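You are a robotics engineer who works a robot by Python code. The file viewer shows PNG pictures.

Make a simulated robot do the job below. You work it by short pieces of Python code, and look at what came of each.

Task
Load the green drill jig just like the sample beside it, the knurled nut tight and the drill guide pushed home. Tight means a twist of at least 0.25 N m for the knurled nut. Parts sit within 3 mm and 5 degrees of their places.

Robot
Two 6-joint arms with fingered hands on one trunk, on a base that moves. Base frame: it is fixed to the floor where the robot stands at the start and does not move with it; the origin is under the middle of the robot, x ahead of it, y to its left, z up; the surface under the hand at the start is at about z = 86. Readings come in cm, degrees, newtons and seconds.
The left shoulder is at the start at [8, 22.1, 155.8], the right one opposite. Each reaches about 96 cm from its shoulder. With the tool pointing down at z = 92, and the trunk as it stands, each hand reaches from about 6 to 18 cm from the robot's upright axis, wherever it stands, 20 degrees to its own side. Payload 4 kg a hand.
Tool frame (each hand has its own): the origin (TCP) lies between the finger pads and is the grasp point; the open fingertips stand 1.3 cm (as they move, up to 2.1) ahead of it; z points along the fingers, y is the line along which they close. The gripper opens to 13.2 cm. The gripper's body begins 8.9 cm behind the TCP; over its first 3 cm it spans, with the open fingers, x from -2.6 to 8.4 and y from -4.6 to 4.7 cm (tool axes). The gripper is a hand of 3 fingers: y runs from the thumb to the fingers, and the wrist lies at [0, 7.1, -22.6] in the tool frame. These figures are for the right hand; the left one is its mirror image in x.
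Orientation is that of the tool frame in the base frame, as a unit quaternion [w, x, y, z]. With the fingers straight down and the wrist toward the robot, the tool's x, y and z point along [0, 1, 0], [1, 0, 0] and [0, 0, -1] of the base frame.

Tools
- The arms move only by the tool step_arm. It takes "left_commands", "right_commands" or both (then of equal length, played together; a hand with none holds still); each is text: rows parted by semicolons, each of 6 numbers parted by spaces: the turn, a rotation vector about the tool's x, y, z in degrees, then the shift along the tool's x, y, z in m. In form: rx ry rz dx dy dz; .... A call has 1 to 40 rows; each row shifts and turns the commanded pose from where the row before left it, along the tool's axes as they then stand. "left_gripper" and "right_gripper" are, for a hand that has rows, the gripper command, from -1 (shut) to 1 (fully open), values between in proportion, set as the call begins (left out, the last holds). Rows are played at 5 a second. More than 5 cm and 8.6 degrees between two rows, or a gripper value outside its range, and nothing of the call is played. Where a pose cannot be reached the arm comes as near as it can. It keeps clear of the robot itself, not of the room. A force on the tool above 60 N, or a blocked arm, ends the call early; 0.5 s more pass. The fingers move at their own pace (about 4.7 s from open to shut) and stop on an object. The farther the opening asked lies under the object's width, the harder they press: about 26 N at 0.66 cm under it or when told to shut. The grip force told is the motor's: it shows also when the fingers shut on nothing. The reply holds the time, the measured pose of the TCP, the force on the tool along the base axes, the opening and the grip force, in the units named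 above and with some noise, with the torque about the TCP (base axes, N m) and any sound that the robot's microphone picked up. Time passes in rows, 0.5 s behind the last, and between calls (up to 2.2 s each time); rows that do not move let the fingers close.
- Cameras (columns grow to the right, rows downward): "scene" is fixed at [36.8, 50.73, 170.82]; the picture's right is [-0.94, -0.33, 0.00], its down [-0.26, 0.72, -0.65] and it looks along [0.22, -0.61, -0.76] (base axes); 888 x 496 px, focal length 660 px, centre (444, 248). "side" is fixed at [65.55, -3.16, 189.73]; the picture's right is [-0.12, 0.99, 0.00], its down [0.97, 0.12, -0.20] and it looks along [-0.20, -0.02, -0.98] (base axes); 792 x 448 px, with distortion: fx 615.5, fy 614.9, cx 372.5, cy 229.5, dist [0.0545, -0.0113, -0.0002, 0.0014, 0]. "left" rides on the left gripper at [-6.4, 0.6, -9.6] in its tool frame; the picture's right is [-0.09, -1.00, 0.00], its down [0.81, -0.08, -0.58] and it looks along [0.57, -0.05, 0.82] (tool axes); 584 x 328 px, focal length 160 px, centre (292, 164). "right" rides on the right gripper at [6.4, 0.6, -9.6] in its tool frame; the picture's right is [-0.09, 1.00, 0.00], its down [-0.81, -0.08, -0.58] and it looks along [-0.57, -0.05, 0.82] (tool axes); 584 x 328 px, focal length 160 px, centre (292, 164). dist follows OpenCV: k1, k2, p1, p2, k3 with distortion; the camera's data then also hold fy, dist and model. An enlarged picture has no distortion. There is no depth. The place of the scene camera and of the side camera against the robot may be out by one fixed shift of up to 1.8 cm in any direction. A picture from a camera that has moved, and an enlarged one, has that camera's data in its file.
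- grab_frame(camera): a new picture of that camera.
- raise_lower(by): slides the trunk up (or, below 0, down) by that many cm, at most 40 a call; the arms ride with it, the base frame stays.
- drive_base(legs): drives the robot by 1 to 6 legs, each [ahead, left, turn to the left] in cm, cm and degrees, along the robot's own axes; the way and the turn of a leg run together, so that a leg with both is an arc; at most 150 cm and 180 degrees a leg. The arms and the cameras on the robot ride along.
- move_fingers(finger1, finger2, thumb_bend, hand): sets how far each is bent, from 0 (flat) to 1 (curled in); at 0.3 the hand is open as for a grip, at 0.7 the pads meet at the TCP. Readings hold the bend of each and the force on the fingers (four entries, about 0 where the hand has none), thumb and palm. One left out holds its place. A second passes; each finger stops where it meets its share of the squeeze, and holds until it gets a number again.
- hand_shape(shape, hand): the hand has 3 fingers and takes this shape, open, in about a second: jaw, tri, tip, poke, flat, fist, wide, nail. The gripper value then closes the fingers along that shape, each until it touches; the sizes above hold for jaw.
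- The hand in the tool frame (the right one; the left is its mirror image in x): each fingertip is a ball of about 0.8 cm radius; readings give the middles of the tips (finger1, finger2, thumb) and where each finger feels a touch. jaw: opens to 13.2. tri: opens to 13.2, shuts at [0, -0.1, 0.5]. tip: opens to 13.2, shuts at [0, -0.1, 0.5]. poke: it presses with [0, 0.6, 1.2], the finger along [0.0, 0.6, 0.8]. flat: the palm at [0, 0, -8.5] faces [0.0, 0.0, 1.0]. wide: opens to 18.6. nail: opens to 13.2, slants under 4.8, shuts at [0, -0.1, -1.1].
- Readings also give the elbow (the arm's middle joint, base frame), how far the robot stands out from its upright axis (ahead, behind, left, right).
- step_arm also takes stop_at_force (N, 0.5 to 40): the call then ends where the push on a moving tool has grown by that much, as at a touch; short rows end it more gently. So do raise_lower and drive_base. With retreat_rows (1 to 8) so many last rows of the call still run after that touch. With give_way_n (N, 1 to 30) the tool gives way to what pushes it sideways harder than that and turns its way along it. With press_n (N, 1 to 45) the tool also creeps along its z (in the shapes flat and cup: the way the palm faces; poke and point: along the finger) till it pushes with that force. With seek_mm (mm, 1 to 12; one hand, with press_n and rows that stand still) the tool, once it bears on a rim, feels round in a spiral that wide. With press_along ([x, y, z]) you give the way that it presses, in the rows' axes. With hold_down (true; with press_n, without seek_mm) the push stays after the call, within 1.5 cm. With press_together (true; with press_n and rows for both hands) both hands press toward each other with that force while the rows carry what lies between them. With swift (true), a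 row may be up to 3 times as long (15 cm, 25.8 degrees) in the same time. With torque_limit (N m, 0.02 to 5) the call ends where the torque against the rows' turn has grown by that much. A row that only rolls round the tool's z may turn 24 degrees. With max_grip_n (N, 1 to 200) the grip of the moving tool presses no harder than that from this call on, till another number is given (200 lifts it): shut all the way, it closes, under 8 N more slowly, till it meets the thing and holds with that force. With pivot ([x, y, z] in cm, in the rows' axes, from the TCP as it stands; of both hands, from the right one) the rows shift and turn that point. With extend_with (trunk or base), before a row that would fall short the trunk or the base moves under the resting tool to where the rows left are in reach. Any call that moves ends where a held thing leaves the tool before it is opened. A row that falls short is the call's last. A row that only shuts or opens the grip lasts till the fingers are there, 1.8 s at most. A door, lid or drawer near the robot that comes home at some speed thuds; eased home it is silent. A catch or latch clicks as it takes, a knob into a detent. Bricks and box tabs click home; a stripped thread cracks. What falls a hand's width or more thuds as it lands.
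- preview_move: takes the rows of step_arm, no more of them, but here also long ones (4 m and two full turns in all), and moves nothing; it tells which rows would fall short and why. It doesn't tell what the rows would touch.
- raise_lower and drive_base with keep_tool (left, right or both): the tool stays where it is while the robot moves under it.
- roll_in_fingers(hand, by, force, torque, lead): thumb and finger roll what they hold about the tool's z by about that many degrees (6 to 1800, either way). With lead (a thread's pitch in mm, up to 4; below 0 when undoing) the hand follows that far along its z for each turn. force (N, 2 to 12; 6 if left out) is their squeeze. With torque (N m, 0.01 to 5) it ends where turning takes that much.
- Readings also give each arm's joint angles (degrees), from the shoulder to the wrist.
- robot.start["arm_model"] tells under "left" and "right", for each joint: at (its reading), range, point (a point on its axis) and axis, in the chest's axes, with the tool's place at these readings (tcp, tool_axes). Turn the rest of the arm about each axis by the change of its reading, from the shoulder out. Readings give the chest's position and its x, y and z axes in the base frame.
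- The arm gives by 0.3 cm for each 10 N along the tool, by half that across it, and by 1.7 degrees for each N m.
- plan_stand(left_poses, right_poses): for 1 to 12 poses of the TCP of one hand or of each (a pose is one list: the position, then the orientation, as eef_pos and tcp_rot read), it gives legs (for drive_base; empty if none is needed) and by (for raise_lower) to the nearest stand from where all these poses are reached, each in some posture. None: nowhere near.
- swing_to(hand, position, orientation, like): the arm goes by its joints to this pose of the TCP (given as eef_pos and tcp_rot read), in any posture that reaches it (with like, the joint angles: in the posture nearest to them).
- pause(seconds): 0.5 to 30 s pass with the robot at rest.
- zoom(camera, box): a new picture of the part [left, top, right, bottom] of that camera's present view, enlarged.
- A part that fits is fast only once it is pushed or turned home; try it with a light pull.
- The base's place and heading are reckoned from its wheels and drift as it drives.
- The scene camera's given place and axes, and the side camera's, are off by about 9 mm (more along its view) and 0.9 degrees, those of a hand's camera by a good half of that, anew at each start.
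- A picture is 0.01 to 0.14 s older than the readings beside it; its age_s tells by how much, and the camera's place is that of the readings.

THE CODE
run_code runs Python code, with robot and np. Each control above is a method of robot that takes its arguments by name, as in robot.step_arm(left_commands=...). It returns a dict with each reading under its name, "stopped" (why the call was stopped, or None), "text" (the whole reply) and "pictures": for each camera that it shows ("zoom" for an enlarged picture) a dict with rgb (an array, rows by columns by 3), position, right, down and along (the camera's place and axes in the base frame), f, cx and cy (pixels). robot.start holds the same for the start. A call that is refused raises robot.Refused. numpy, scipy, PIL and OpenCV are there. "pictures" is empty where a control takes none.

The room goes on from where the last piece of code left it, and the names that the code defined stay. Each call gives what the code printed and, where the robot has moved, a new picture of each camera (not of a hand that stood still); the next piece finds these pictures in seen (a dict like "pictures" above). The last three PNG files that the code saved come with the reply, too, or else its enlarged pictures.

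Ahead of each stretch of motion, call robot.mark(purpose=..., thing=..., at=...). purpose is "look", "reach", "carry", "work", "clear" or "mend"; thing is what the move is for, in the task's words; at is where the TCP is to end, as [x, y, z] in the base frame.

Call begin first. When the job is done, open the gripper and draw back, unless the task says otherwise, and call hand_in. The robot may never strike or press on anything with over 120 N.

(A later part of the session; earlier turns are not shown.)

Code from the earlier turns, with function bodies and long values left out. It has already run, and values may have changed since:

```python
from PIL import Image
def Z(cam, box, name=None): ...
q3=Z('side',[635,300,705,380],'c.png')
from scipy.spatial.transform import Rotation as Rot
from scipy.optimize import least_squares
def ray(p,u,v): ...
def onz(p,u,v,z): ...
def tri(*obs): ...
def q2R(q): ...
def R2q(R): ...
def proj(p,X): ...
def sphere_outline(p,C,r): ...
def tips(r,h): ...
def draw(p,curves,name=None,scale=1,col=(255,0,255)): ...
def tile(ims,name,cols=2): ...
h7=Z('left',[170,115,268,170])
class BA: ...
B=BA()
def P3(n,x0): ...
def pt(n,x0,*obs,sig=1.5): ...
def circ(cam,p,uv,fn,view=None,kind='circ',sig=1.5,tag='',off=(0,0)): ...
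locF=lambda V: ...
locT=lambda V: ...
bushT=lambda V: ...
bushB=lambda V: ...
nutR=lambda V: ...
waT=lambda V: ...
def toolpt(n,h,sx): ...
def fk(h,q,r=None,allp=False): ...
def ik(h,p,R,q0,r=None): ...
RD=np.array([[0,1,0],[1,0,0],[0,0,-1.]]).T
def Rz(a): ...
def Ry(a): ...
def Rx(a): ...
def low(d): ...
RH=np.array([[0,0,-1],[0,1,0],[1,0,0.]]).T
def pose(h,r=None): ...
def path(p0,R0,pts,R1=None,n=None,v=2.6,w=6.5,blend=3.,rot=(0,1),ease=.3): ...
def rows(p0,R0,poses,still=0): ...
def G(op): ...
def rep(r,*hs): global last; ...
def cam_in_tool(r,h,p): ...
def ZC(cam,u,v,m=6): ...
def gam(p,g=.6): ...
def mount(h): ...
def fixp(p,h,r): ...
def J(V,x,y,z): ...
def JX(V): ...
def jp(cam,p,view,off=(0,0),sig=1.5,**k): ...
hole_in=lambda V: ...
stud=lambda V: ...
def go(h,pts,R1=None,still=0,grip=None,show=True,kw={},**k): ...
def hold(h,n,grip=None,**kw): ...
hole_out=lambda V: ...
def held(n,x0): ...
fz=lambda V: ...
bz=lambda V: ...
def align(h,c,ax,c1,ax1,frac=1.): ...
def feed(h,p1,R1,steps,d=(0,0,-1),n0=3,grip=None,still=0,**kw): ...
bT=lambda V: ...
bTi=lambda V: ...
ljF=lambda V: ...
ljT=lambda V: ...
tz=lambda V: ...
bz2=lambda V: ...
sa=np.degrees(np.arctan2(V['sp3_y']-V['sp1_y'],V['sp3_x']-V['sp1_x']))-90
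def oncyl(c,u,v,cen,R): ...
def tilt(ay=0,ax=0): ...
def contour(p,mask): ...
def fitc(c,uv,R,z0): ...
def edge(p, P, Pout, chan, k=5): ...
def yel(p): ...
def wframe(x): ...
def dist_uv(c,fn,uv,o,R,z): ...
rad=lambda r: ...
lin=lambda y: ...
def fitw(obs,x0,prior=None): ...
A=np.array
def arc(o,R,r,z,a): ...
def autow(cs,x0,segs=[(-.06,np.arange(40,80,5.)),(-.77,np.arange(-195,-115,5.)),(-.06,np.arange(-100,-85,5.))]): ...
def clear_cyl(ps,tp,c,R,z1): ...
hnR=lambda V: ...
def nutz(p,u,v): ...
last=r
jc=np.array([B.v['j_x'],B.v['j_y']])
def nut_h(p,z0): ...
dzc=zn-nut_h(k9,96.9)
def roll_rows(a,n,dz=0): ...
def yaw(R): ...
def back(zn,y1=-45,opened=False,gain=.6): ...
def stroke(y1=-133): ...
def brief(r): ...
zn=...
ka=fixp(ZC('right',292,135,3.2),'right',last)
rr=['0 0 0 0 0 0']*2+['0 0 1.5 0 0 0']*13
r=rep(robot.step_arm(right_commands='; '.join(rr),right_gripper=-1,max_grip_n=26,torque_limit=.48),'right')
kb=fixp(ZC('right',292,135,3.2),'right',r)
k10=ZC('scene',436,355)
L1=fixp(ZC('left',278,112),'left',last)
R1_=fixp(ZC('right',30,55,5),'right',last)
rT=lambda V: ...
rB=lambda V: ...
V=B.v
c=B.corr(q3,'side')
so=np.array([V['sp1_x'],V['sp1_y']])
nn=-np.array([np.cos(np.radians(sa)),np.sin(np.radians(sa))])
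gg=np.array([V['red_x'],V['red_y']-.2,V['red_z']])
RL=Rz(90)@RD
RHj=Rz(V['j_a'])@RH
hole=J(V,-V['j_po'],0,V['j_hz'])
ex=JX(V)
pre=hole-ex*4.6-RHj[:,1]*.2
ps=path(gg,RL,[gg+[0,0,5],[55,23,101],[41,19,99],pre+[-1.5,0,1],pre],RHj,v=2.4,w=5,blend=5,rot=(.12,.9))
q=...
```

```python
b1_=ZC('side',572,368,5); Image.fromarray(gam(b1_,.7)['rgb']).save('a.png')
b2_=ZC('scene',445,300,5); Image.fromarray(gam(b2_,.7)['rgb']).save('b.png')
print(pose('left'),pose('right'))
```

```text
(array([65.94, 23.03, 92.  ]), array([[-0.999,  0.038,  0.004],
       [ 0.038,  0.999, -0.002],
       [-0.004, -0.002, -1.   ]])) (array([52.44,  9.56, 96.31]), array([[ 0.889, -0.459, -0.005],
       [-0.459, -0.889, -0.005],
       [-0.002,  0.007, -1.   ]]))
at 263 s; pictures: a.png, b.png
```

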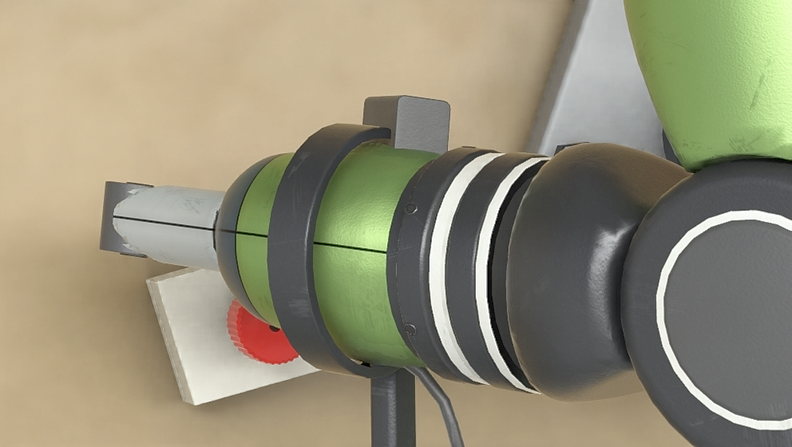

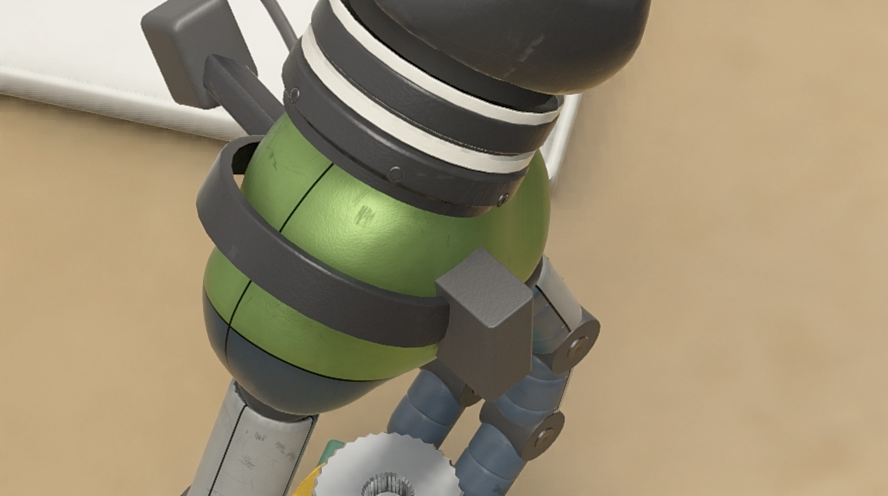

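```python
pl0,Rl0=pose('left'); Rl0=L1['Rt']; cl=B.corr(L1,'left',view='vL28'); pl0=pl0+(cl['position']-B.corr(L1,'left')['position'])
print('bracket',[Rl0.T@(onz(B.corr(b1_,'side'),*uv,pl0[2]+12.5)-pl0) for uv in [(400,95),(450,101)]])
a_t=np.array([-.052,-.052,1]); a_t/=np.linalg.norm(a_t); w=np.cross(a_t,[0,0,1]); T=Rot.from_rotvec(w/np.linalg.norm(w)*np.arccos(a_t[2])).as_matrix()
gp_t=np.array([0,.15,.39]); RLg=Rz(78)@RD@T; rc=np.array([V['red_x'],V['red_y'],V['red_z']])
gg=rc-[0,0,.5]-RLg@gp_t; print(gg,RLg@a_t)
pr0,Rr0=pose('right'); n=15
pR=[(pr0,Rr0)]+path(pr0,Rr0,[pr0+[0,0,5],[45,-15,102]],n=n,blend=2.5,ease=.3)
pL=path(pl0,Rl0,[[gg[0],gg[1],pl0[2]],gg],RLg,n=n+1,blend=1.2,rot=(0,.55))
tl_=np.array([[-1.2,2.25,.5],[1.2,2.25,.5],[0,-2.35,.35]])
c1=clear_cyl(pL,tl_,rc,1.2,rc[2]); c2=clear_cyl(pL,tl_,np.array([V['blue_x'],V['blue_y']]),1.2,rc[2]); c3=clear_cyl(pR,np.array([[1.2,3.5,.5],[-1.2,3.5,.5],[0,-3.6,.35]]),jc,2,96.55)
print(c1,c2,c3)
cr,cl=rows(pr0,Rr0,pR),rows(pl0,Rl0,pL); pv=robot.preview_move(left_commands=cl,right_commands=cr)['text']; print(pv)
if pv.startswith('every row') and min(c1,c2,c3)>.25:
    robot.mark(purpose='reach',thing='red drill guide',at=list(map(float,gg)))
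    r=rep(robot.step_arm(left_commands=cl,right_commands=cr,left_gripper=G(3.0),right_gripper=G(5.6)),'right','left'); r29=r
    L2=fixp(ZC('left',290,150,4.5),'left',r); draw(L2,[],'a.png',scale=2)
    sw=ZC('side',463,272); Image.fromarray(sw['rgb']).save('b.png')
```

```text
bracket [array([  4.298,  -0.368, -12.52 ]), array([  4.323,   0.989, -12.523])]
[68.47  23.464 89.866] [ 0. -0. -1.]
0.32035684242238605 1.0853575904835244 0.6397985849920954
every row is in reach
left fingertips at the last pose, as now bent (base frame): [[70.2, 25.8, 89.5], [67.8, 26.3, 89.7], [67.8, 20.5, 89.4]]
right fingertips at the last pose, as now bent (base frame): [[44.7, -17.5, 101.4], [42.6, -16.4, 101.4], [45.8, -12.8, 101.6]]
t 267.2 stopped None chest [0.39, 0.08, 146.08] base [-0.24, 0.12, -0.1]
   left joints allow a turn about the tool's z of [10.0, -90.0]
   right joints allow a turn about the tool's z of [40.0, -20.0]
  right [ 44.71 -14.99 101.81] yaw -117.90 z [-0.007 -0.002 -1.   ] F [1.0, 0.3, 0.6] M [0.03, -0.01, -0.02] open 5.53 grip 0.0 [0.1, 0.0, 0.0, 0.1, 0.0, 0.0] 
    tips [[1.22, 3.67, 0.5], [-1.14, 3.56, 0.58], [0.07, -3.68, 0.41]] q [-1.4, -1.7, 0.0, 125.8, 34.5, -99.9, 133.0]
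  left [68.34 23.28 89.95] yaw 78.20 z [-0.04   0.064 -0.997] F [-0.7, 1.0, 0.0] M [0.03, 0.0, 0.0] open 2.99 grip 0.0 [0.1, 0.0, 0.1, 0.0, 0.0, 0.0] 
    tips [[-1.2, 2.32, 0.44], [1.24, 2.37, 0.53], [-0.03, -2.35, 0.38]] q [6.1, 46.7, 0.0, 32.6, 34.1, -93.9, 70.9]
at 267 s; pictures: scene, right, left, side, a.png, b.png
```

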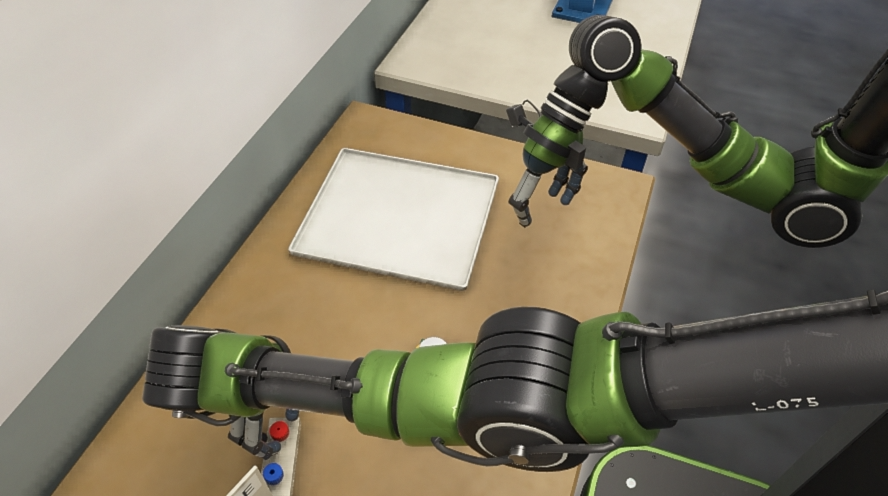

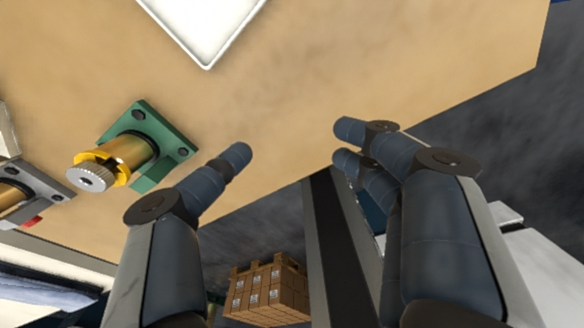

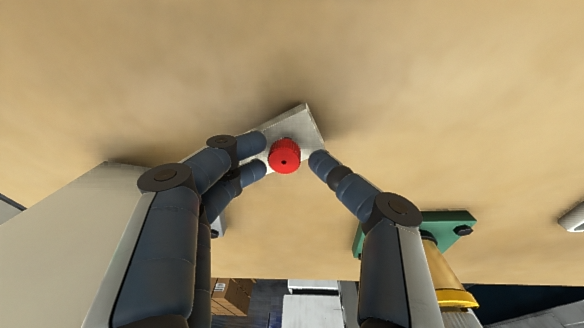

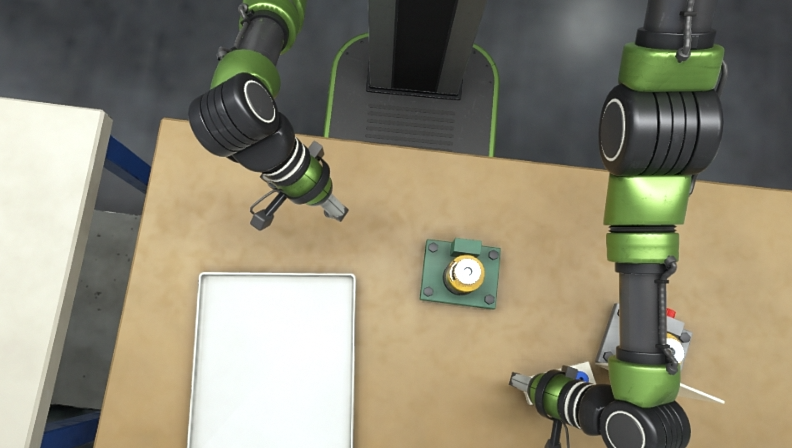

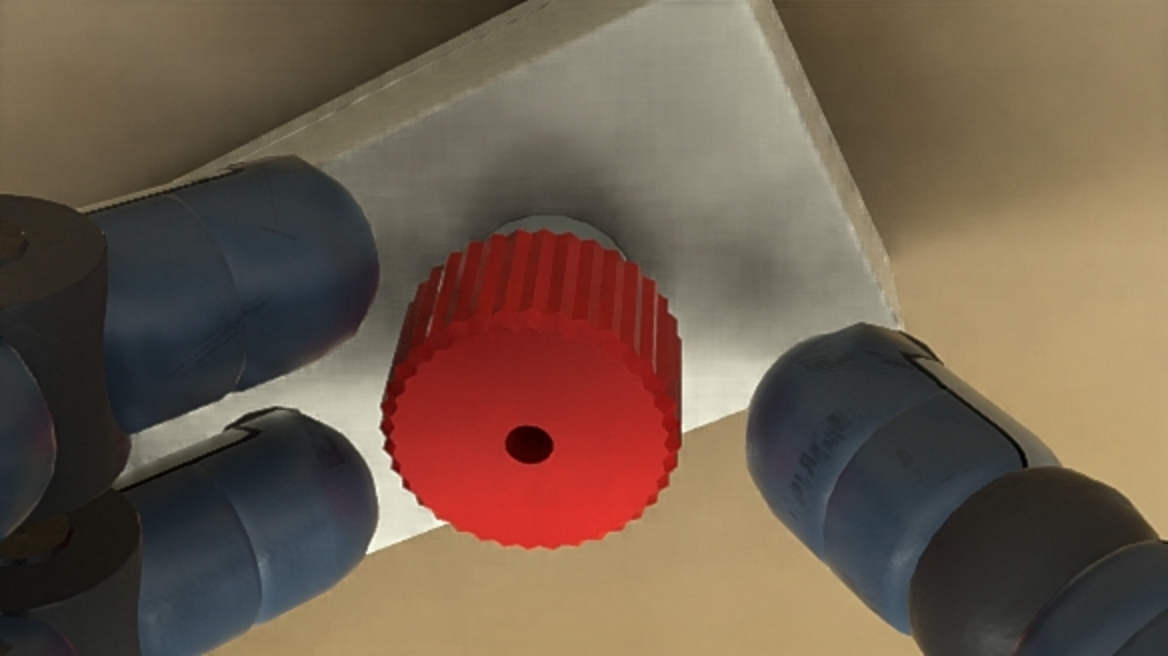

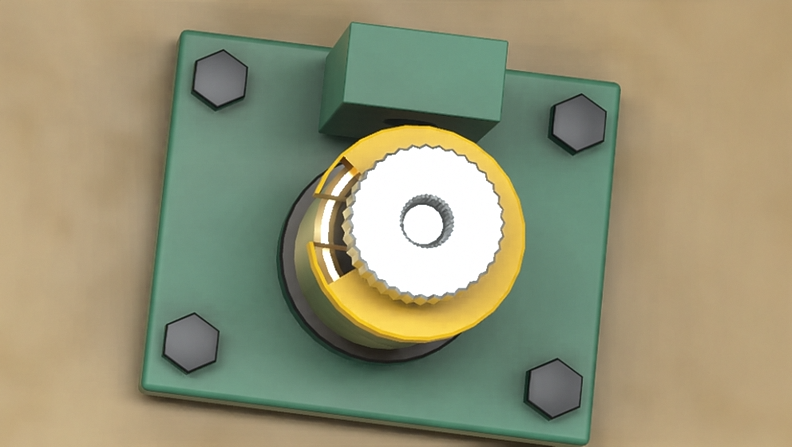

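```python
pt('red',(68,23,90),('left',L2,529/2,445/2,'vL29'),sig=1)
circ('left',L2,A([(381,402),(682,432),(528,549),(527,310)])/2,rT,'vL29',sig=1,tag='rT')
circ('left',L2,A([(544,229),(615,246),(472,241)])/2,rB,'vL29',sig=1,tag='rB')
B.solve(); B.show('left','vL29','red'); V=B.v; rc=np.array([V['red_x'],V['red_y'],V['red_z']])
def tcp_est(p,h,view):
    c=B.corr(p,h,view=view); c0=B.corr(p,h); M=lambda c:np.stack([c['right'],c['down'],c['along']],1); dR=M(c)@M(c0).T
    return c['position']+dR@(p['tcp']-c0['position']),dR@p['Rt']
p0,R0=tcp_est(L2,'left','vL29'); gg=rc-[0,0,.5]-R0@gp_t; print('in tool',R0.T@(rc-p0),'shift',gg-p0)
r=rep(robot.step_arm(left_commands=rows(p0,R0,[(gg,R0)])),'left')
r=hold('left',4,grip=-1,max_grip_n=18); r30=r
L3=fixp(ZC('left',290,150,4.5),'left',r); draw(L3,[],'a.png',scale=2)
k2=ZC('scene',280,435); Image.fromarray(k2['rgb']).save('b.png')
```

```text
cost 220.4
  big circ right locF [ 0.45  0.84 -0.84  0.01 -4.03  1.51]
  big circ right waT [-0.89 -0.16 -1.42  1.9   3.08  2.7 ]
left_t0=0.19±0.04  left_r0=-0.42±0.14  left_t1=-0.18±0.06  left_r1=0.55±0.11  left_t2=0.33±0.07  left_r2=0.61±0.08
vL29_t0=-0.06±0.02  vL29_r0=0.08±0.07  vL29_t1=-0.06±0.02  vL29_r1=-0.08±0.07  vL29_t2=-0.02±0.04  vL29_r2=-0.00±0.08
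red_x=68.45±0.03  red_y=23.62±0.02  red_z=90.04±0.09  red_R=1.19±0.01  red_H=1.30±0.02  red_r=0.70±0.10
in tool [ 0.033  0.277 -0.095] shift [ 0.012  0.1   -0.007]
t 267.8 stopped None chest [0.39, 0.08, 146.08] base [-0.24, 0.12, -0.1]
   left joints allow a turn about the tool's z of [0.0, -90.0]
  left [68.49 23.47 89.99] yaw 78.20 z [-0.04   0.064 -0.997] F [-0.1, -0.5, 0.5] M [0.0, -0.01, -0.03] open 2.99 grip 0.1 [0.0, 0.0, 0.0, 0.1, 0.1, 0.0] 
    tips [[-1.2, 2.32, 0.44], [1.24, 2.37, 0.53], [-0.03, -2.35, 0.38]] q [6.2, 46.9, 0.0, 32.2, 34.0, -93.8, 70.7]
t 269.5 stopped None chest [0.4, 0.09, 146.08] base [-0.24, 0.12, -0.1]
   left_mean force [-0.33, 0.0, 0.05]
   left_touch [[-0.84, 1.13, 0.42], [0.71, 1.25, 0.44], [-0.1, -0.93, 0.35]]
   right_mean force [-0.07, 0.06, -0.1]
   left joints allow a turn about the tool's z of [0.0, -90.0]
  left [68.46 23.45 89.9 ] yaw 78.20 z [-0.04   0.064 -0.997] F [-0.6, 0.6, -0.9] M [0.02, 0.0, 0.0] open 1.78 grip 18.4 [9.0, 8.2, 0.0, 0.0, 16.1, 0.1] 
    tips [[-1.21, 1.59, 0.56], [1.2, 1.6, 0.59], [-0.05, -1.52, 0.28]] q [6.2, 46.9, 0.0, 32.1, 34.0, -93.7, 70.6]
at 270 s; pictures: scene, left, side, a.png, b.png
```

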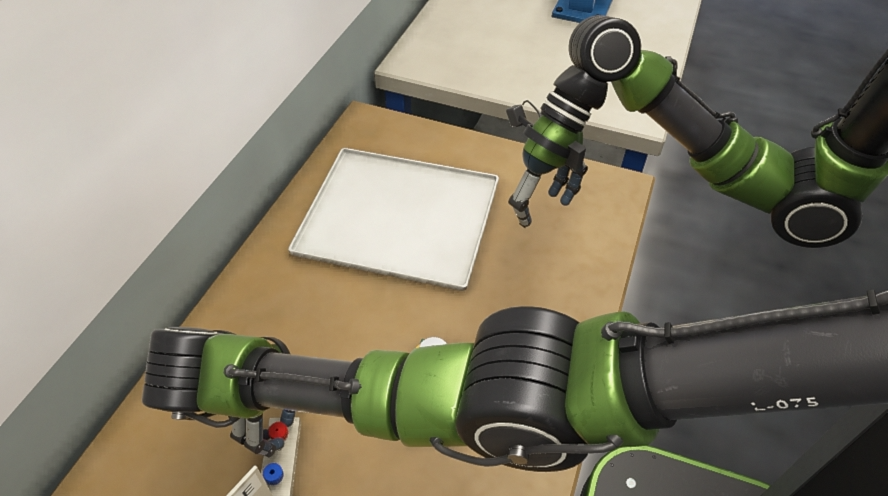

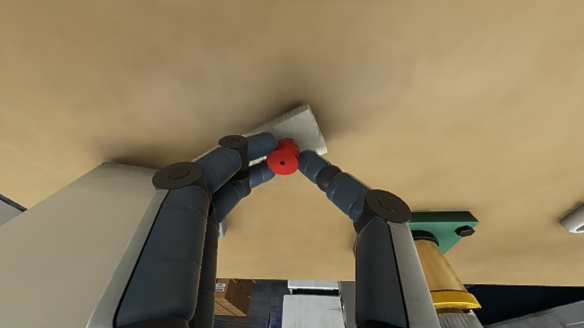

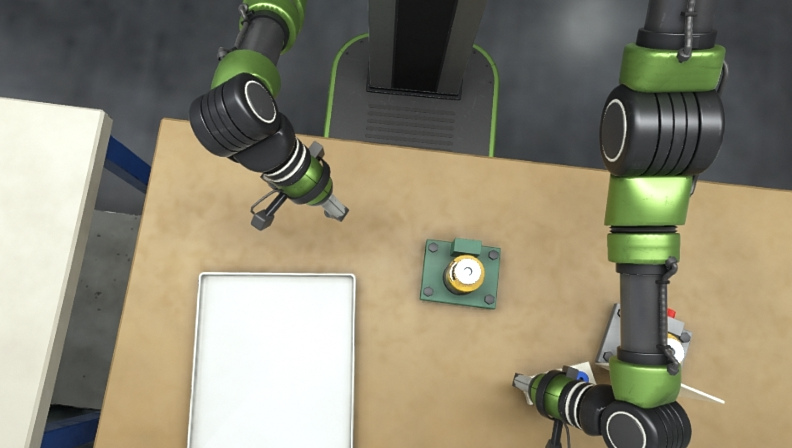

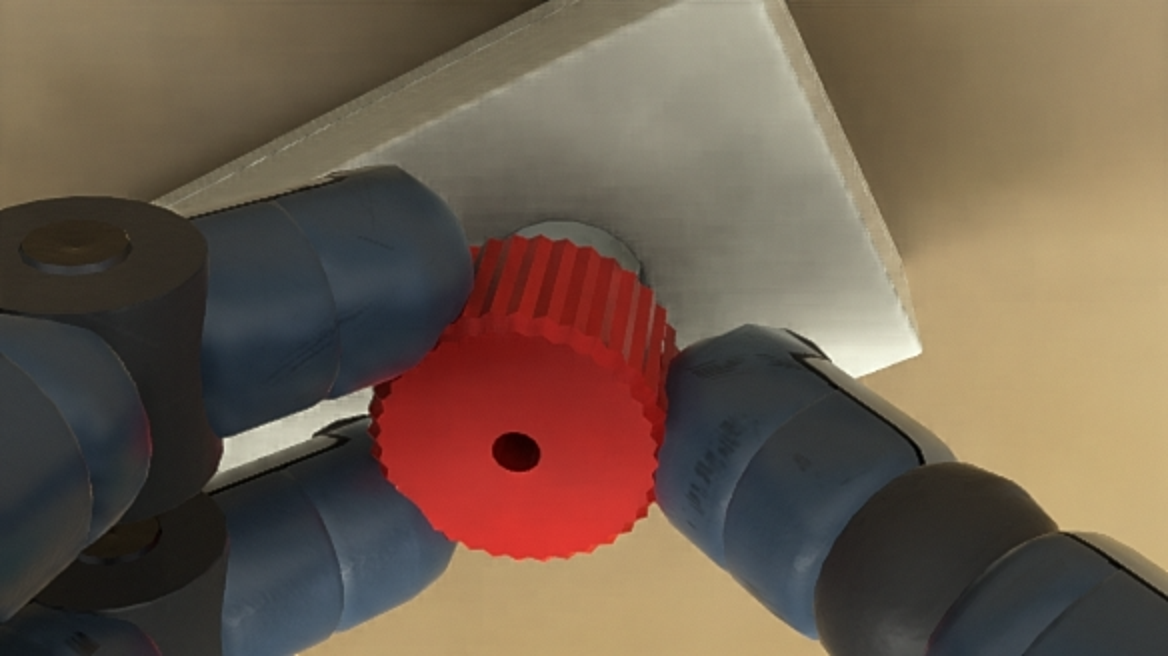

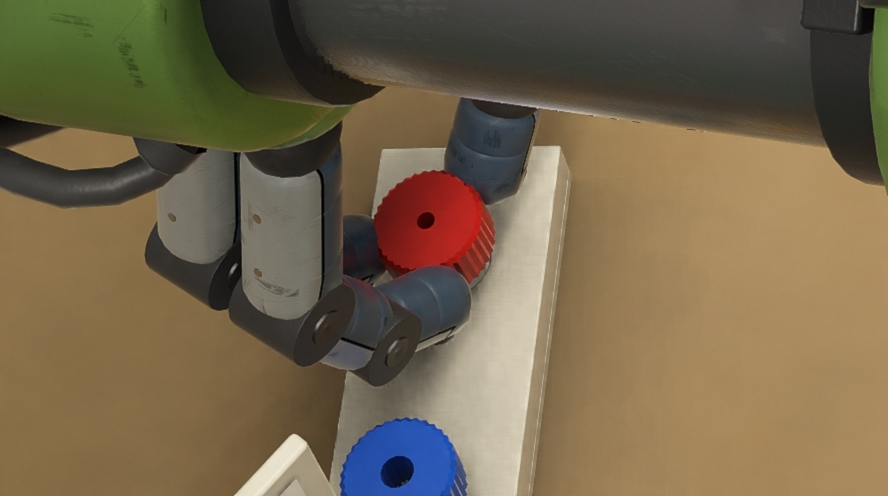

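```python
robot.mark(purpose='carry',thing='red drill guide',at=[42.5,9.4,91.3])
p0,R0=pose('left')
r=rep(robot.step_arm(left_commands=rows(p0,R0,[(p0+np.array([.01,.03,1])*s,R0) for s in (.2,.55,1.0,1.5,2.0)])),'left'); r31=r
L4=fixp(ZC('left',290,150,4.5),'left',r); draw(L4,[],'a.png',scale=2)
k2=ZC('scene',280,435); Image.fromarray(k2['rgb']).save('b.png')
```

```text
t 271.0 stopped None chest [0.39, 0.08, 146.08] base [-0.24, 0.12, -0.1]
   left_touch [[-0.78, 1.16, 0.43], [0.69, 1.22, 0.33], [-0.08, -0.83, 0.23]]
   left joints allow a turn about the tool's z of [10.0, -90.0]
  left [68.31 23.41 91.83] yaw 78.09 z [-0.038  0.062 -0.997] F [-0.1, 0.7, -0.2] M [-0.01, 0.05, 0.01] open 1.78 grip 17.8 [8.9, 8.1, 0.1, 0.0, 16.1, 0.0] 
    tips [[-1.21, 1.59, 0.56], [1.2, 1.6, 0.59], [-0.05, -1.52, 0.28]] q [6.3, 44.8, 0.0, 39.6, 34.3, -98.2, 73.6]
at 271 s; pictures: scene, left, side, a.png, b.png
```

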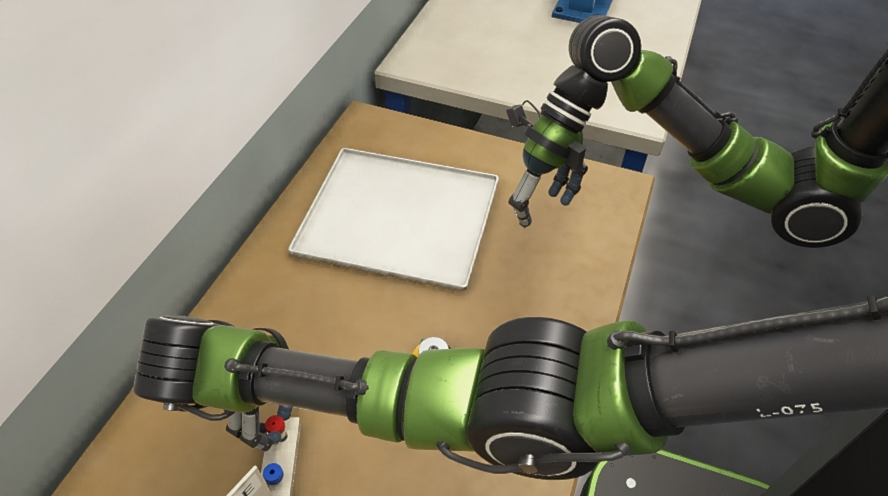

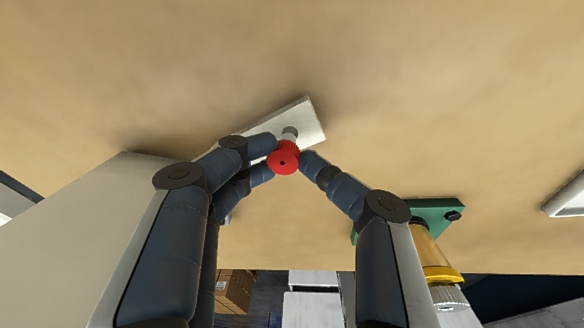

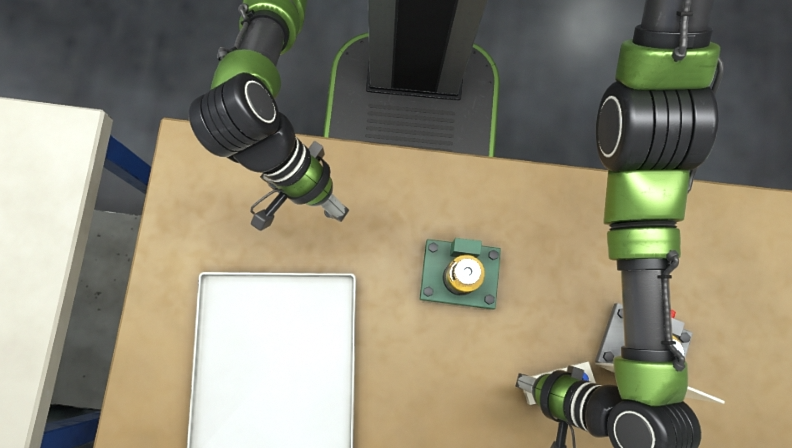

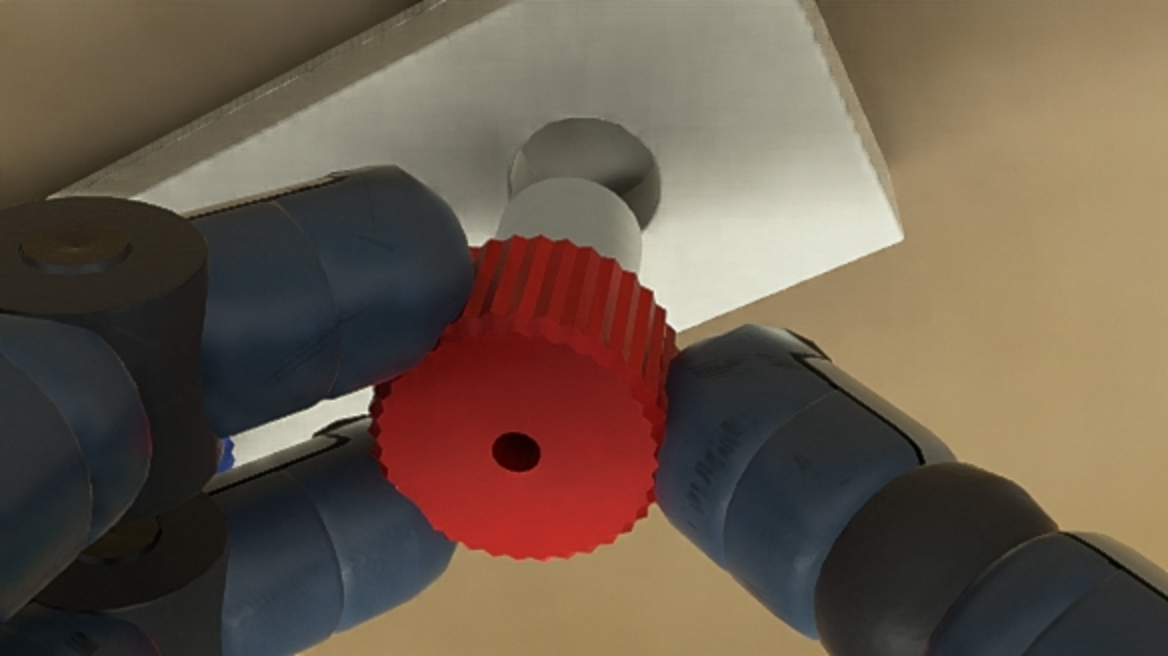

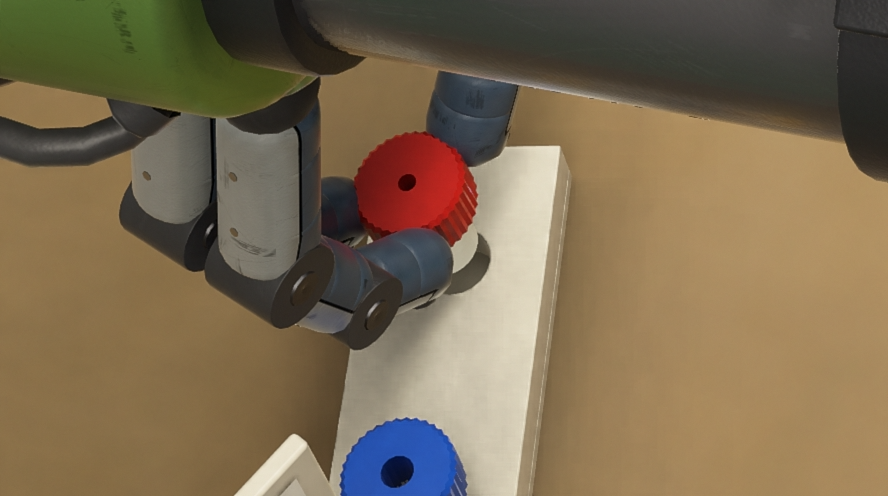

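```python
C=held('hg',(68.4,23.8,92)); B.prior['hg_a']=(0,8); B.prior['hg_b']=(0,8); B.var('red_L',3.45,.08)
pt('hg',(68.4,23.8,92),('left',L4,516.5/2,452/2,'vL31'),('scene',k2,407,182.5),sig=1)
circ('left',L4,A([(369,410),(546,560),(515,318),(660,440)])/2,C(-.1,'red_R'),'vL31','circn',sig=1,tag='gT')
gB=C(lambda V:-V['red_H'],'red_R'); gE=C(lambda V:-V['red_L'],'red_r')
circ('left',L4,A([(518,235),(566,239),(637,272),(667,310)])/2,gB,'vL31','circn',sig=1,tag='gB')
circ('left',L4,A([(565,177),(520,191),(620,198)])/2,gE,'vL31','circn',sig=1,tag='gE')
circ('left',L4,A([(497,233),(642,255)])/2,gE,'vL31','cyln',sig=1,tag='gS')
B.solve(); B.show('vL31','hg','red'); V=B.v
c,ax,_=C(0,0)(V); p0,R0=tcp_est(L4,'left','vL31'); top_t=R0.T@(c-p0); a_t=R0.T@(-ax); print(top_t,a_t)
hole=J(V,-V['j_po'],0,V['j_hz']); ex=JX(V)
w=np.cross(a_t,[0,0,1]); T=Rot.from_rotvec(w/np.linalg.norm(w)*np.arccos(a_t[2])).as_matrix()
for roll in (0,8):
    Ri=Rz(V['j_a'])@Rx(roll)@RH@T; pre=hole-ex*(3.55+.9)-Ri@top_t; home=hole-ex*1.4-Ri@top_t
    print('roll',roll,pre,home,Ri@a_t)
    for nm,X in dict(box1=[4.35,-.4,-10],box2=[4.35,1,-12.5],thumb=[1.1,-7.8,-4.3],ring=[3.5,0,-11.5],ball=[3.6,4.5,-19.5],wrist=[0,7.1,-22.6]).items(): print('   ',nm,home+Ri@X)
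    print('   ',ik('left',home,Ri,[-20,-27,0,90,141,-33,-56],last))
Ri=Rz(V['j_a'])@RH@T; pre=hole-ex*(3.55+.9)-Ri@top_t
ps=path(p0,R0,[p0+[0,0,4],[55,18,102.5],[41.5,12,100],pre+[-1.2,0,1.5],pre],Ri,v=2.6,w=5,blend=5,rot=(.08,.9),ease=.25); print(len(ps))
q=np.array(last['left_joint angles'])
for p,R in ps:
    q,e=ik('left',p,R,q,last); P=fk('left',q,last,True)[2]; print(np.round(q),'elbow',np.round(P[3]),'wrist',np.round(P[5]),'thumb',np.round(p+R@[0,-6.6,-4.3],1),'fing',np.round(p+R@[1.2,6.6,-4.3],1),'tip',np.round(p+R@(top_t+3.55*a_t),1))
cl=rows(p0,R0,ps); print(robot.preview_move(left_commands=cl)['text'])
```

```text
cost 253.2
  big circ right locF [ 0.44  0.83 -0.85  0.   -4.04  1.5 ]
  big circ right waT [-0.92 -0.15 -1.45  1.92  3.04  2.69]
  big circn left gT [-1.17 -0.41 -1.17 -4.02]
vL31_t0=-0.05±0.02  vL31_r0=0.04±0.08  vL31_t1=-0.03±0.03  vL31_r1=-0.07±0.08  vL31_t2=-0.05±0.04  vL31_r2=0.00±0.08
hg_x=68.47±0.03  hg_y=23.84±0.03  hg_z=92.14±0.09  hg_a=0.96±0.65  hg_b=3.82±0.38
red_x=68.45±0.03  red_y=23.61±0.02  red_z=90.05±0.09  red_R=1.18±0.01  red_H=1.32±0.02  red_r=0.68±0.01  red_L=3.34±0.06
[-0.     0.402 -0.266] [-0.046 -0.124  0.991]
roll 0 [42.663  9.35  91.237] [45.712  9.271 91.237] [ 1.    -0.026  0.   ]
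    box1 [35.611  7.884 87.349]
    box2 [32.988  9.032 87.467]
    thumb [42.153  1.085 90.313]
    ring [34.119  8.136 88.268]
    ball [25.72  11.829 88.547]
    wrist [22.548 14.118 92.293]
    (array([-28.702, -25.02 ,   0.   ,  89.374, 165.963, -24.108, -75.781]), np.float64(4.1202775322763786e-14))
roll 8 [42.664  9.356 91.186] [45.713  9.277 91.186] [ 1.    -0.026  0.   ]
    box1 [35.625  8.447 87.106]
    box2 [33.002  9.567 87.374]
    thumb [42.158  1.3   89.12 ]
    ring [34.131  8.569 88.046]
    ball [25.73  12.189 88.807]
    wrist [22.544 13.935 92.823]
    (array([-29.253, -25.337,   0.   ,  90.585, 165.568, -18.794, -82.005]), np.float64(3.259815957461607e-14))
30
[  6.  46.   0.  36.  34. -97.  73.] elbow [ 37.  25. 123.] wrist [ 71.  29. 115.] thumb [67.2 16.7 95.9] fing [68.7 29.9 96.7] tip [68.4 23.6 88.7]
[  6.  46.   0.  38.  34. -98.  73.] elbow [ 37.  25. 123.] wrist [ 71.  29. 115.] thumb [67.2 16.7 96.3] fing [68.7 29.9 97.1] tip [68.4 23.6 89.1]
[  6.  45.   0.  40.  34. -99.  74.] elbow [ 37.  25. 122.] wrist [ 71.  29. 116.] thumb [67.1 16.7 96.9] fing [68.6 29.8 97.7] tip [68.3 23.6 89.7]
[   6.   44.    0.   44.   35. -101.   76.] elbow [ 37.  25. 122.] wrist [ 70.  29. 117.] thumb [66.9 16.6 97.7] fing [68.4 29.8 98.5] tip [68.1 23.5 90.5]
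[   6.   43.    0.   48.   35. -103.   78.] elbow [ 36.  25. 121.] wrist [ 70.  29. 118.] thumb [66.5 16.4 98.7] fing [68.  29.6 99.5] tip [67.7 23.3 91.6]
[   6.   38.    0.   58.   36. -105.   80.] elbow [ 34.  25. 119.] wrist [ 68.  28. 119.] thumb [65.5 16.1 99.8] fing [ 67.   29.3 100.6] tip [67.1 23.  92.7]
[   6.   32.    0.   70.   37. -106.   81.] elbow [ 31.  25. 117.] wrist [ 65.  28. 120.] thumb [ 64.2  15.7 100.8] fing [ 65.4  28.9 101.6] tip [66.2 22.5 93.7]
[   6.   27.    0.   80.   38. -106.   82.] elbow [ 28.  24. 114.] wrist [ 62.  28. 121.] thumb [ 62.4  15.1 101.6] fing [ 63.5  28.3 102.4] tip [65.  21.9 94.7]
[   6.   21.    0.   89.   39. -104.   82.] elbow [ 25.  24. 113.] wrist [ 58.  27. 121.] thumb [ 60.6  14.5 102.3] fing [ 61.5  27.7 103.1] tip [63.7 21.2 95.6]
[   5.   16.    0.   97.   39. -102.   82.] elbow [ 22.  23. 111.] wrist [ 55.  27. 121.] thumb [ 58.8  13.8 102.9] fing [ 59.5  27.  103.7] tip [62.4 20.6 96.4]
[  5.  11.   0. 105.  39. -99.  81.] elbow [ 19.  23. 110.] wrist [ 51.  26. 121.] thumb [ 57.1  13.2 103.5] fing [ 57.5  26.4 104.3] tip [61.1 19.9 97.3]
[  5.   6.   0. 111.  39. -96.  80.] elbow [ 16.  23. 109.] wrist [ 48.  25. 121.] thumb [ 55.3  12.5 104.1] fing [ 55.5  25.8 104.8] tip [59.7 19.3 98.2]
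[  4.   1.   0. 116.  39. -91.  78.] elbow [ 12.  22. 109.] wrist [ 44.  25. 121.] thumb [ 53.4  11.8 104.4] fing [ 53.5  25.1 105. ] tip [58.3 18.6 98.9]
[  3.  -5.   0. 121.  39. -85.  75.] elbow [  9.  22. 108.] wrist [ 41.  24. 120.] thumb [ 51.6  11.1 104.5] fing [ 51.4  24.3 105. ] tip [56.8 17.9 99.4]
[  2. -10.   0. 124.  40. -79.  72.] elbow [  5.  22. 109.] wrist [ 38.  23. 119.] thumb [ 49.7  10.3 104.4] fing [ 49.4  23.6 104.8] tip [55.3 17.2 99.7]
[  1. -16.   0. 126.  40. -71.  68.] elbow [  1.  22. 109.] wrist [ 34.  22. 117.] thumb [ 47.9   9.6 104. ] fing [ 47.4  22.8 104.3] tip [53.8 16.4 99.8]
[ -1. -22.   0. 127.  42. -62.  64.] elbow [ -2.  22. 110.] wrist [ 31.  22. 116.] thumb [ 46.1   8.8 103.5] fing [ 45.4  22.1 103.6] tip [52.3 15.7 99.7]
[ -4. -27.   0. 127.  44. -53.  58.] elbow [ -6.  23. 111.] wrist [ 29.  21. 114.] thumb [ 44.3   8.  102.9] fing [ 43.5  21.3 102.9] tip [50.7 15.  99.6]
[ -7. -31.   0. 127.  48. -43.  52.] elbow [ -8.  24. 112.] wrist [ 26.  20. 112.] thumb [ 42.6   7.3 102.4] fing [ 41.6  20.5 102.2] tip [49.2 14.2 99.5]
[-12. -35.   0. 125.  53. -33.  44.] elbow [-10.  26. 113.] wrist [ 23.  19. 109.] thumb [ 40.9   6.5 101.7] fing [ 39.8  19.7 101.3] tip [47.6 13.5 99.4]
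[-18. -37.   0. 121.  64. -21.  32.] elbow [-11.  28. 114.] wrist [ 21.  18. 107.] thumb [ 39.4   5.6 100.7] fing [ 38.2  18.8 100.1] tip [46.2 12.7 98.9]
[-24. -38.   0. 116.  94. -12.   1.] elbow [-10.  30. 114.] wrist [ 20.  17. 104.] thumb [38.3  4.7 99.2] fing [37.1 17.9 98.4] tip [45.2 11.9 97.9]
[-30. -36.   0. 109. 154. -12. -61.] elbow [ -9.  32. 114.] wrist [ 19.  16. 100.] thumb [37.8  3.9 97.3] fing [36.5 17.1 96.4] tip [44.7 11.1 96.6]
[-34. -34.   0. 102. 177. -19. -85.] elbow [ -7.  32. 113.] wrist [18. 15. 97.] thumb [37.9  3.3 95.6] fing [36.5 16.5 94.4] tip [44.7 10.6 95.3]
[-35. -32.   0.  99. 181. -22. -90.] elbow [ -6.  32. 112.] wrist [18. 15. 95.] thumb [38.   2.9 94.2] fing [36.6 16.  93.1] tip [44.9 10.2 94.1]
[-35. -31.   0.  96. 183. -23. -91.] elbow [ -5.  31. 112.] wrist [19. 14. 94.] thumb [38.2  2.6 93.2] fing [36.9 15.8 92. ] tip [45.1  9.9 93. ]
[-35. -30.   0.  94. 182. -24. -91.] elbow [ -5.  31. 112.] wrist [19. 14. 93.] thumb [38.5  2.5 92.4] fing [37.1 15.6 91.2] tip [45.4  9.7 92.2]
[-35. -29.   0.  92. 181. -25. -90.] elbow [ -4.  31. 111.] wrist [19. 14. 93.] thumb [38.8  2.4 91.8] fing [37.4 15.5 90.7] tip [45.6  9.7 91.7]
[-35. -29.   0.  92. 180. -25. -89.] elbow [ -4.  30. 111.] wrist [19. 14. 92.] thumb [39.   2.4 91.5] fing [37.6 15.5 90.4] tip [45.8  9.6 91.4]
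[-34. -28.   0.  91. 180. -25. -88.] elbow [ -4.  30. 111.] wrist [20. 14. 92.] thumb [39.   2.4 91.4] fing [37.7 15.5 90.3] tip [45.9  9.6 91.3]
left hand would fall short: row 24, 26 (row 24: joint 4 at its end (1 is at the shoulder); short by 0.8 cm and 2.0 degrees; another posture of the arm reaches the last pose; with extend_with the robot looks for a place from which the rows are in reach)
left fingertips at the last pose, as now bent (base frame): [[43.1, 11.1, 92.6], [43.0, 11.1, 90.2], [43.1, 8.0, 91.4]]
at 271 s; pictures: scene, side
```

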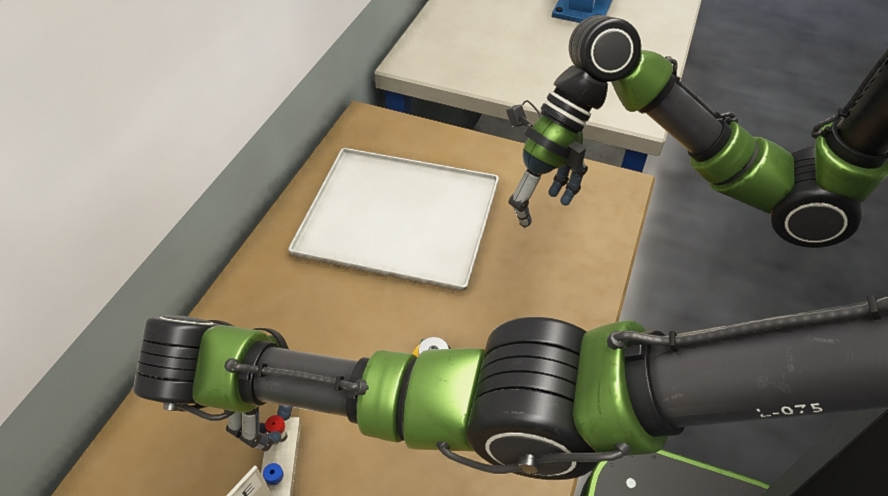

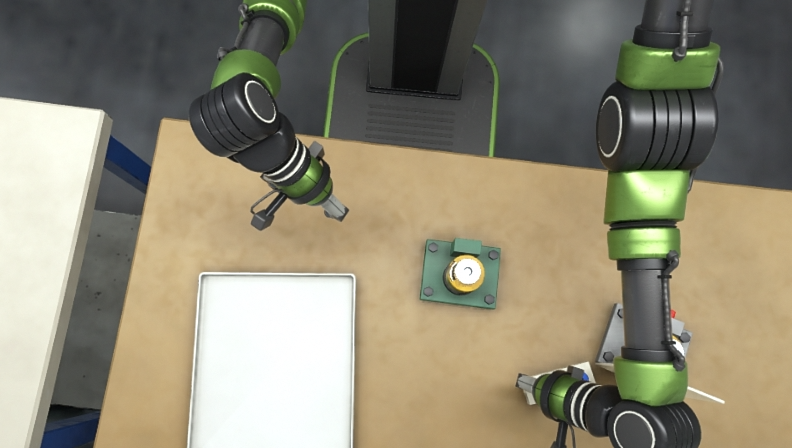

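```python
q0=np.array(last['left_joint angles']); pf,Rf=fk('left',q0,last); offL=pf-p0; dRL=R0@Rf.T; print(offL,Rot.from_matrix(dRL).as_rotvec(degrees=True))
q1_,e=ik('left',pre+offL*.6,dRL.T@Ri,[-34,-28,0,91,0,25,92],last); print(q1_,e)
def wrist_path(pts,n,ua,ub):
    base=path(p0,R0,pts,n=n,blend=5,ease=.25); P=np.array([p for p,R in base]); s=np.cumsum(np.linalg.norm(np.diff(np.vstack([p0,P]),axis=0),axis=1)); u=s/s[-1]
    out=[];Q=[];x=q0[[0,1,3]]
    for p,uu in zip(P,u):
        t=np.clip((uu-ua)/(ub-ua),0,1); t=t*t*(3-2*t); w=q0[4:]*(1-t)+q1_[4:]*t; w[1]-=8*np.sin(np.pi*min(uu/.4,1))
        mk=lambda x:np.r_[x[0],x[1],0,x[2],w]
        x=least_squares(lambda x:fk('left',mk(x),last)[0]-p-offL*(1-.4*uu),x).x; Q.append(mk(x)); out.append((p,dRL@fk('left',mk(x),last)[1]))
    return [(p,Rot.from_matrix(R).as_matrix()) for p,R in out],Q
ps,Q=wrist_path([p0+[0,0,4],[55,18,102.5],[41.5,12,100],pre+[-1.2,0,1.5],pre],30,.2,.97)
Rp_=R0
for (p,R),q in zip(ps,Q):
    P=fk('left',q,last,True)[2]; print(np.round(q),'turn %.1f'%np.degrees(Rot.from_matrix(Rp_.T@R).magnitude()),'elbow',np.round(P[3]),'wrist',np.round(P[5]),'thumb',np.round(p+R@[0,-6.6,-4.3],1),'fing',np.round(p+R@[1.2,6.6,-4.3],1),'tip',np.round(p+R@(top_t+3.55*a_t),1)); Rp_=R
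cl=rows(p0,R0,ps); print(robot.preview_move(left_commands=cl)['text'])
cl2=rows(p0,R0,ps+[(pre+ex*s,Ri) for s in (1,2,3.2)]); print(robot.preview_move(left_commands=cl2)['text'])
```

```text
[-0.34   0.12   0.344] [0.02  0.148 0.011]
[-34.581 -28.874   0.     91.697   0.421  25.153  91.138] 5.270789268645474e-14
[  6.  45.   0.  39.  34. -98.  74.] turn 0.5 elbow [ 37.  25. 122.] wrist [ 70.  29. 115.] thumb [67.2 16.7 95.9] fing [68.8 29.9 96.7] tip [68.4 23.6 88.7]
[  6.  47.   0.  37.  34. -99.  74.] turn 1.1 elbow [ 38.  25. 123.] wrist [ 71.  29. 116.] thumb [67.2 16.8 96.3] fing [68.9 29.9 97. ] tip [68.3 23.6 89.1]
[   6.   49.    0.   34.   34. -100.   74.] turn 1.7 elbow [ 38.  25. 124.] wrist [ 72.  29. 116.] thumb [67.2 16.8 97. ] fing [69.  29.9 97.6] tip [68.1 23.5 89.7]
[   6.   51.    0.   30.   34. -101.   74.] turn 2.4 elbow [ 39.  26. 126.] wrist [ 72.  29. 117.] thumb [67.1 16.7 97.9] fing [69.1 29.8 98.4] tip [67.8 23.4 90.6]
[   6.   54.    0.   26.   34. -103.   74.] turn 3.0 elbow [ 40.  26. 127.] wrist [ 73.  29. 117.] thumb [66.7 16.6 99. ] fing [69.  29.6 99.3] tip [67.2 23.2 91.6]
[   6.   57.    0.   20.   34. -104.   74.] turn 3.6 elbow [ 41.  26. 129.] wrist [ 74.  29. 118.] thumb [ 66.1  16.3 100.2] fing [ 68.6  29.3 100.2] tip [66.3 22.9 92.7]
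[   5.   61.    0.   14.   34. -105.   74.] turn 4.0 elbow [ 42.  25. 131.] wrist [ 74.  28. 118.] thumb [ 65.1  15.9 101.4] fing [ 67.9  28.9 101.1] tip [65.  22.4 93.8]
[   5.   64.    0.    7.   34. -106.   74.] turn 4.2 elbow [ 43.  25. 133.] wrist [ 74.  28. 119.] thumb [ 63.8  15.4 102.4] fing [ 66.8  28.3 101.8] tip [63.2 21.8 94.8]
[   4.   68.    0.   -1.   34. -105.   74.] turn 3.5 elbow [ 44.  25. 136.] wrist [ 74.  27. 119.] thumb [ 62.5  14.7 103.2] fing [ 65.4  27.6 102.4] tip [61.5 21.2 95.6]
[   3.   73.    0.  -11.   33. -101.   74.] turn 3.1 elbow [ 45.  24. 139.] wrist [ 73.  26. 119.] thumb [ 61.3  13.9 103.8] fing [ 63.9  26.9 103.3] tip [59.8 20.6 96.5]
[  2.  79.   0. -23.  32. -94.  75.] turn 3.8 elbow [ 45.  24. 142.] wrist [ 72.  25. 120.] thumb [ 60.   13.1 104.2] fing [ 62.2  26.1 104.4] tip [58.2 20.1 97.3]
[  0.  85.   0. -34.  30. -85.  76.] turn 5.2 elbow [ 46.  22. 146.] wrist [ 69.  23. 122.] thumb [ 58.5  12.1 104.3] fing [ 60.3  25.2 105.7] tip [56.7 19.7 98. ]
[ -2.  90.   0. -45.  28. -75.  77.] turn 6.1 elbow [ 45.  21. 150.] wrist [ 67.  20. 123.] thumb [ 56.7  11.2 104.2] fing [ 58.4  24.  106.9] tip [55.2 19.2 98.5]
[ -5.  94.   0. -54.  26. -66.  78.] turn 5.9 elbow [ 45.  19. 152.] wrist [ 64.  17. 124.] thumb [ 54.8  10.2 103.9] fing [ 56.5  22.8 107.8] tip [53.6 18.8 98.9]
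[ -8.  97.   0. -62.  23. -57.  80.] turn 6.6 elbow [ 44.  17. 154.] wrist [ 61.  15. 124.] thumb [ 52.7   9.3 103.3] fing [ 54.5  21.5 108.4] tip [52.2 18.3 99. ]
[-12.  99.   0. -70.  20. -46.  81.] turn 7.1 elbow [ 43.  15. 156.] wrist [ 57.  12. 124.] thumb [ 50.6   8.5 102.6] fing [ 52.4  20.1 108.7] tip [50.8 17.8 98.9]
[-16. 101.   0. -77.  17. -36.  83.] turn 7.2 elbow [ 43.  12. 157.] wrist [ 53.   9. 124.] thumb [ 48.3   7.8 101.7] fing [ 50.3  18.9 108.7] tip [49.5 17.3 98.7]
[-20. 102.   0. -83.  14. -25.  84.] turn 7.1 elbow [ 42.  10. 157.] wrist [ 48.   7. 124.] thumb [ 46.1   7.2 101. ] fing [ 48.2  17.8 108.6] tip [48.2 16.7 98.5]
[-24. 102.   0. -89.  11. -15.  85.] turn 6.7 elbow [ 41.   8. 158.] wrist [ 44.   6. 123.] thumb [ 43.9   6.6 100.3] fing [ 46.1  16.9 108.3] tip [46.9 15.9 98.3]
[-27. 101.   0. -94.   9.  -5.  87.] turn 6.2 elbow [ 40.   6. 157.] wrist [ 40.   6. 123.] thumb [41.7  6.  99.6] fing [ 44.1  16.1 107.9] tip [45.6 15.1 97.9]
[-30.  99.   0. -98.   6.   4.  88.] turn 5.5 elbow [ 39.   4. 156.] wrist [ 37.   5. 122.] thumb [39.8  5.4 98.8] fing [ 42.4  15.4 107.1] tip [44.4 14.2 97.2]
[-32.  97.   0. -99.   4.  12.  89.] turn 4.7 elbow [ 39.   2. 154.] wrist [ 34.   5. 120.] thumb [38.3  4.7 97.5] fing [ 41.1  14.7 105.8] tip [43.5 13.2 96. ]
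[-34.  93.   0. -99.   2.  18.  90.] turn 3.8 elbow [ 39.   1. 152.] wrist [ 33.   5. 118.] thumb [37.6  4.1 95.9] fing [ 40.4  14.2 104. ] tip [43.2 12.3 94.4]
[-35.  90.   0. -98.   1.  22.  91.] turn 2.6 elbow [ 39.   1. 150.] wrist [ 32.   6. 117.] thumb [37.5  3.6 94.4] fing [ 40.2  13.9 102.4] tip [43.3 11.6 93. ]
[-35.  88.   0. -96.   1.  24.  91.] turn 1.6 elbow [ 39.   1. 149.] wrist [ 32.   6. 115.] thumb [37.6  3.2 93.2] fing [ 40.2  13.6 101. ] tip [43.4 11.2 91.7]
[-35.  86.   0. -95.   0.  25.  91.] turn 0.9 elbow [ 39.   1. 147.] wrist [ 31.   6. 114.] thumb [37.7  2.9 92.1] fing [40.4 13.4 99.9] tip [43.7 10.8 90.6]
[-35.  85.   0. -93.   0.  25.  91.] turn 0.4 elbow [ 39.   1. 147.] wrist [ 32.   6. 113.] thumb [38.   2.8 91.3] fing [40.6 13.2 99.1] tip [44.  10.7 89.8]
[-35.  84.   0. -92.   0.  25.  91.] turn 0.3 elbow [ 39.   1. 146.] wrist [ 32.   5. 113.] thumb [38.3  2.7 90.8] fing [40.9 13.2 98.5] tip [44.3 10.6 89.3]
[-35.  84.   0. -91.   0.  25.  91.] turn 0.3 elbow [ 39.   1. 146.] wrist [ 32.   5. 112.] thumb [38.5  2.6 90.5] fing [41.  13.2 98.2] tip [44.5 10.6 89. ]
[-35.  84.   0. -91.   0.  25.  91.] turn 0.1 elbow [ 39.   1. 146.] wrist [ 32.   5. 112.] thumb [38.6  2.6 90.4] fing [41.1 13.2 98.1] tip [44.5 10.6 88.9]
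left hand would fall short: row 10, 11, 12, 13, 14, 15, 16, 17, 18, 19, 20, 21, 22, 23, 24, 25 (row 10: joint 5 at its end (1 is at the shoulder); short by 1.6 cm and 2.0 degrees; another posture of the arm reaches the last pose; with extend_with the robot looks for a place from which the rows are in reach)
left fingertips at the last pose, as now bent (base frame): [[44.3, 10.2, 92.4], [42.4, 11.5, 91.6], [42.5, 8.4, 90.3]]
left hand would fall short: row 10, 11, 12, 13, 14, 15, 16, 17, 18, 19, 20, 21, 22, 23, 24, 25, 26, 27, 28, 29, 30, 31, 32, 33 (row 10: joint 5 at its end (1 is at the shoulder); short by 1.6 cm and 2.0 degrees; another posture of the arm reaches the last pose; with extend_with the robot looks for a place from which the rows are in reach)
left fingertips at the last pose, as now bent (base frame): [[46.3, 11.0, 92.6], [46.2, 11.0, 90.2], [46.3, 7.9, 91.4]]
at 271 s; pictures: scene, side
```

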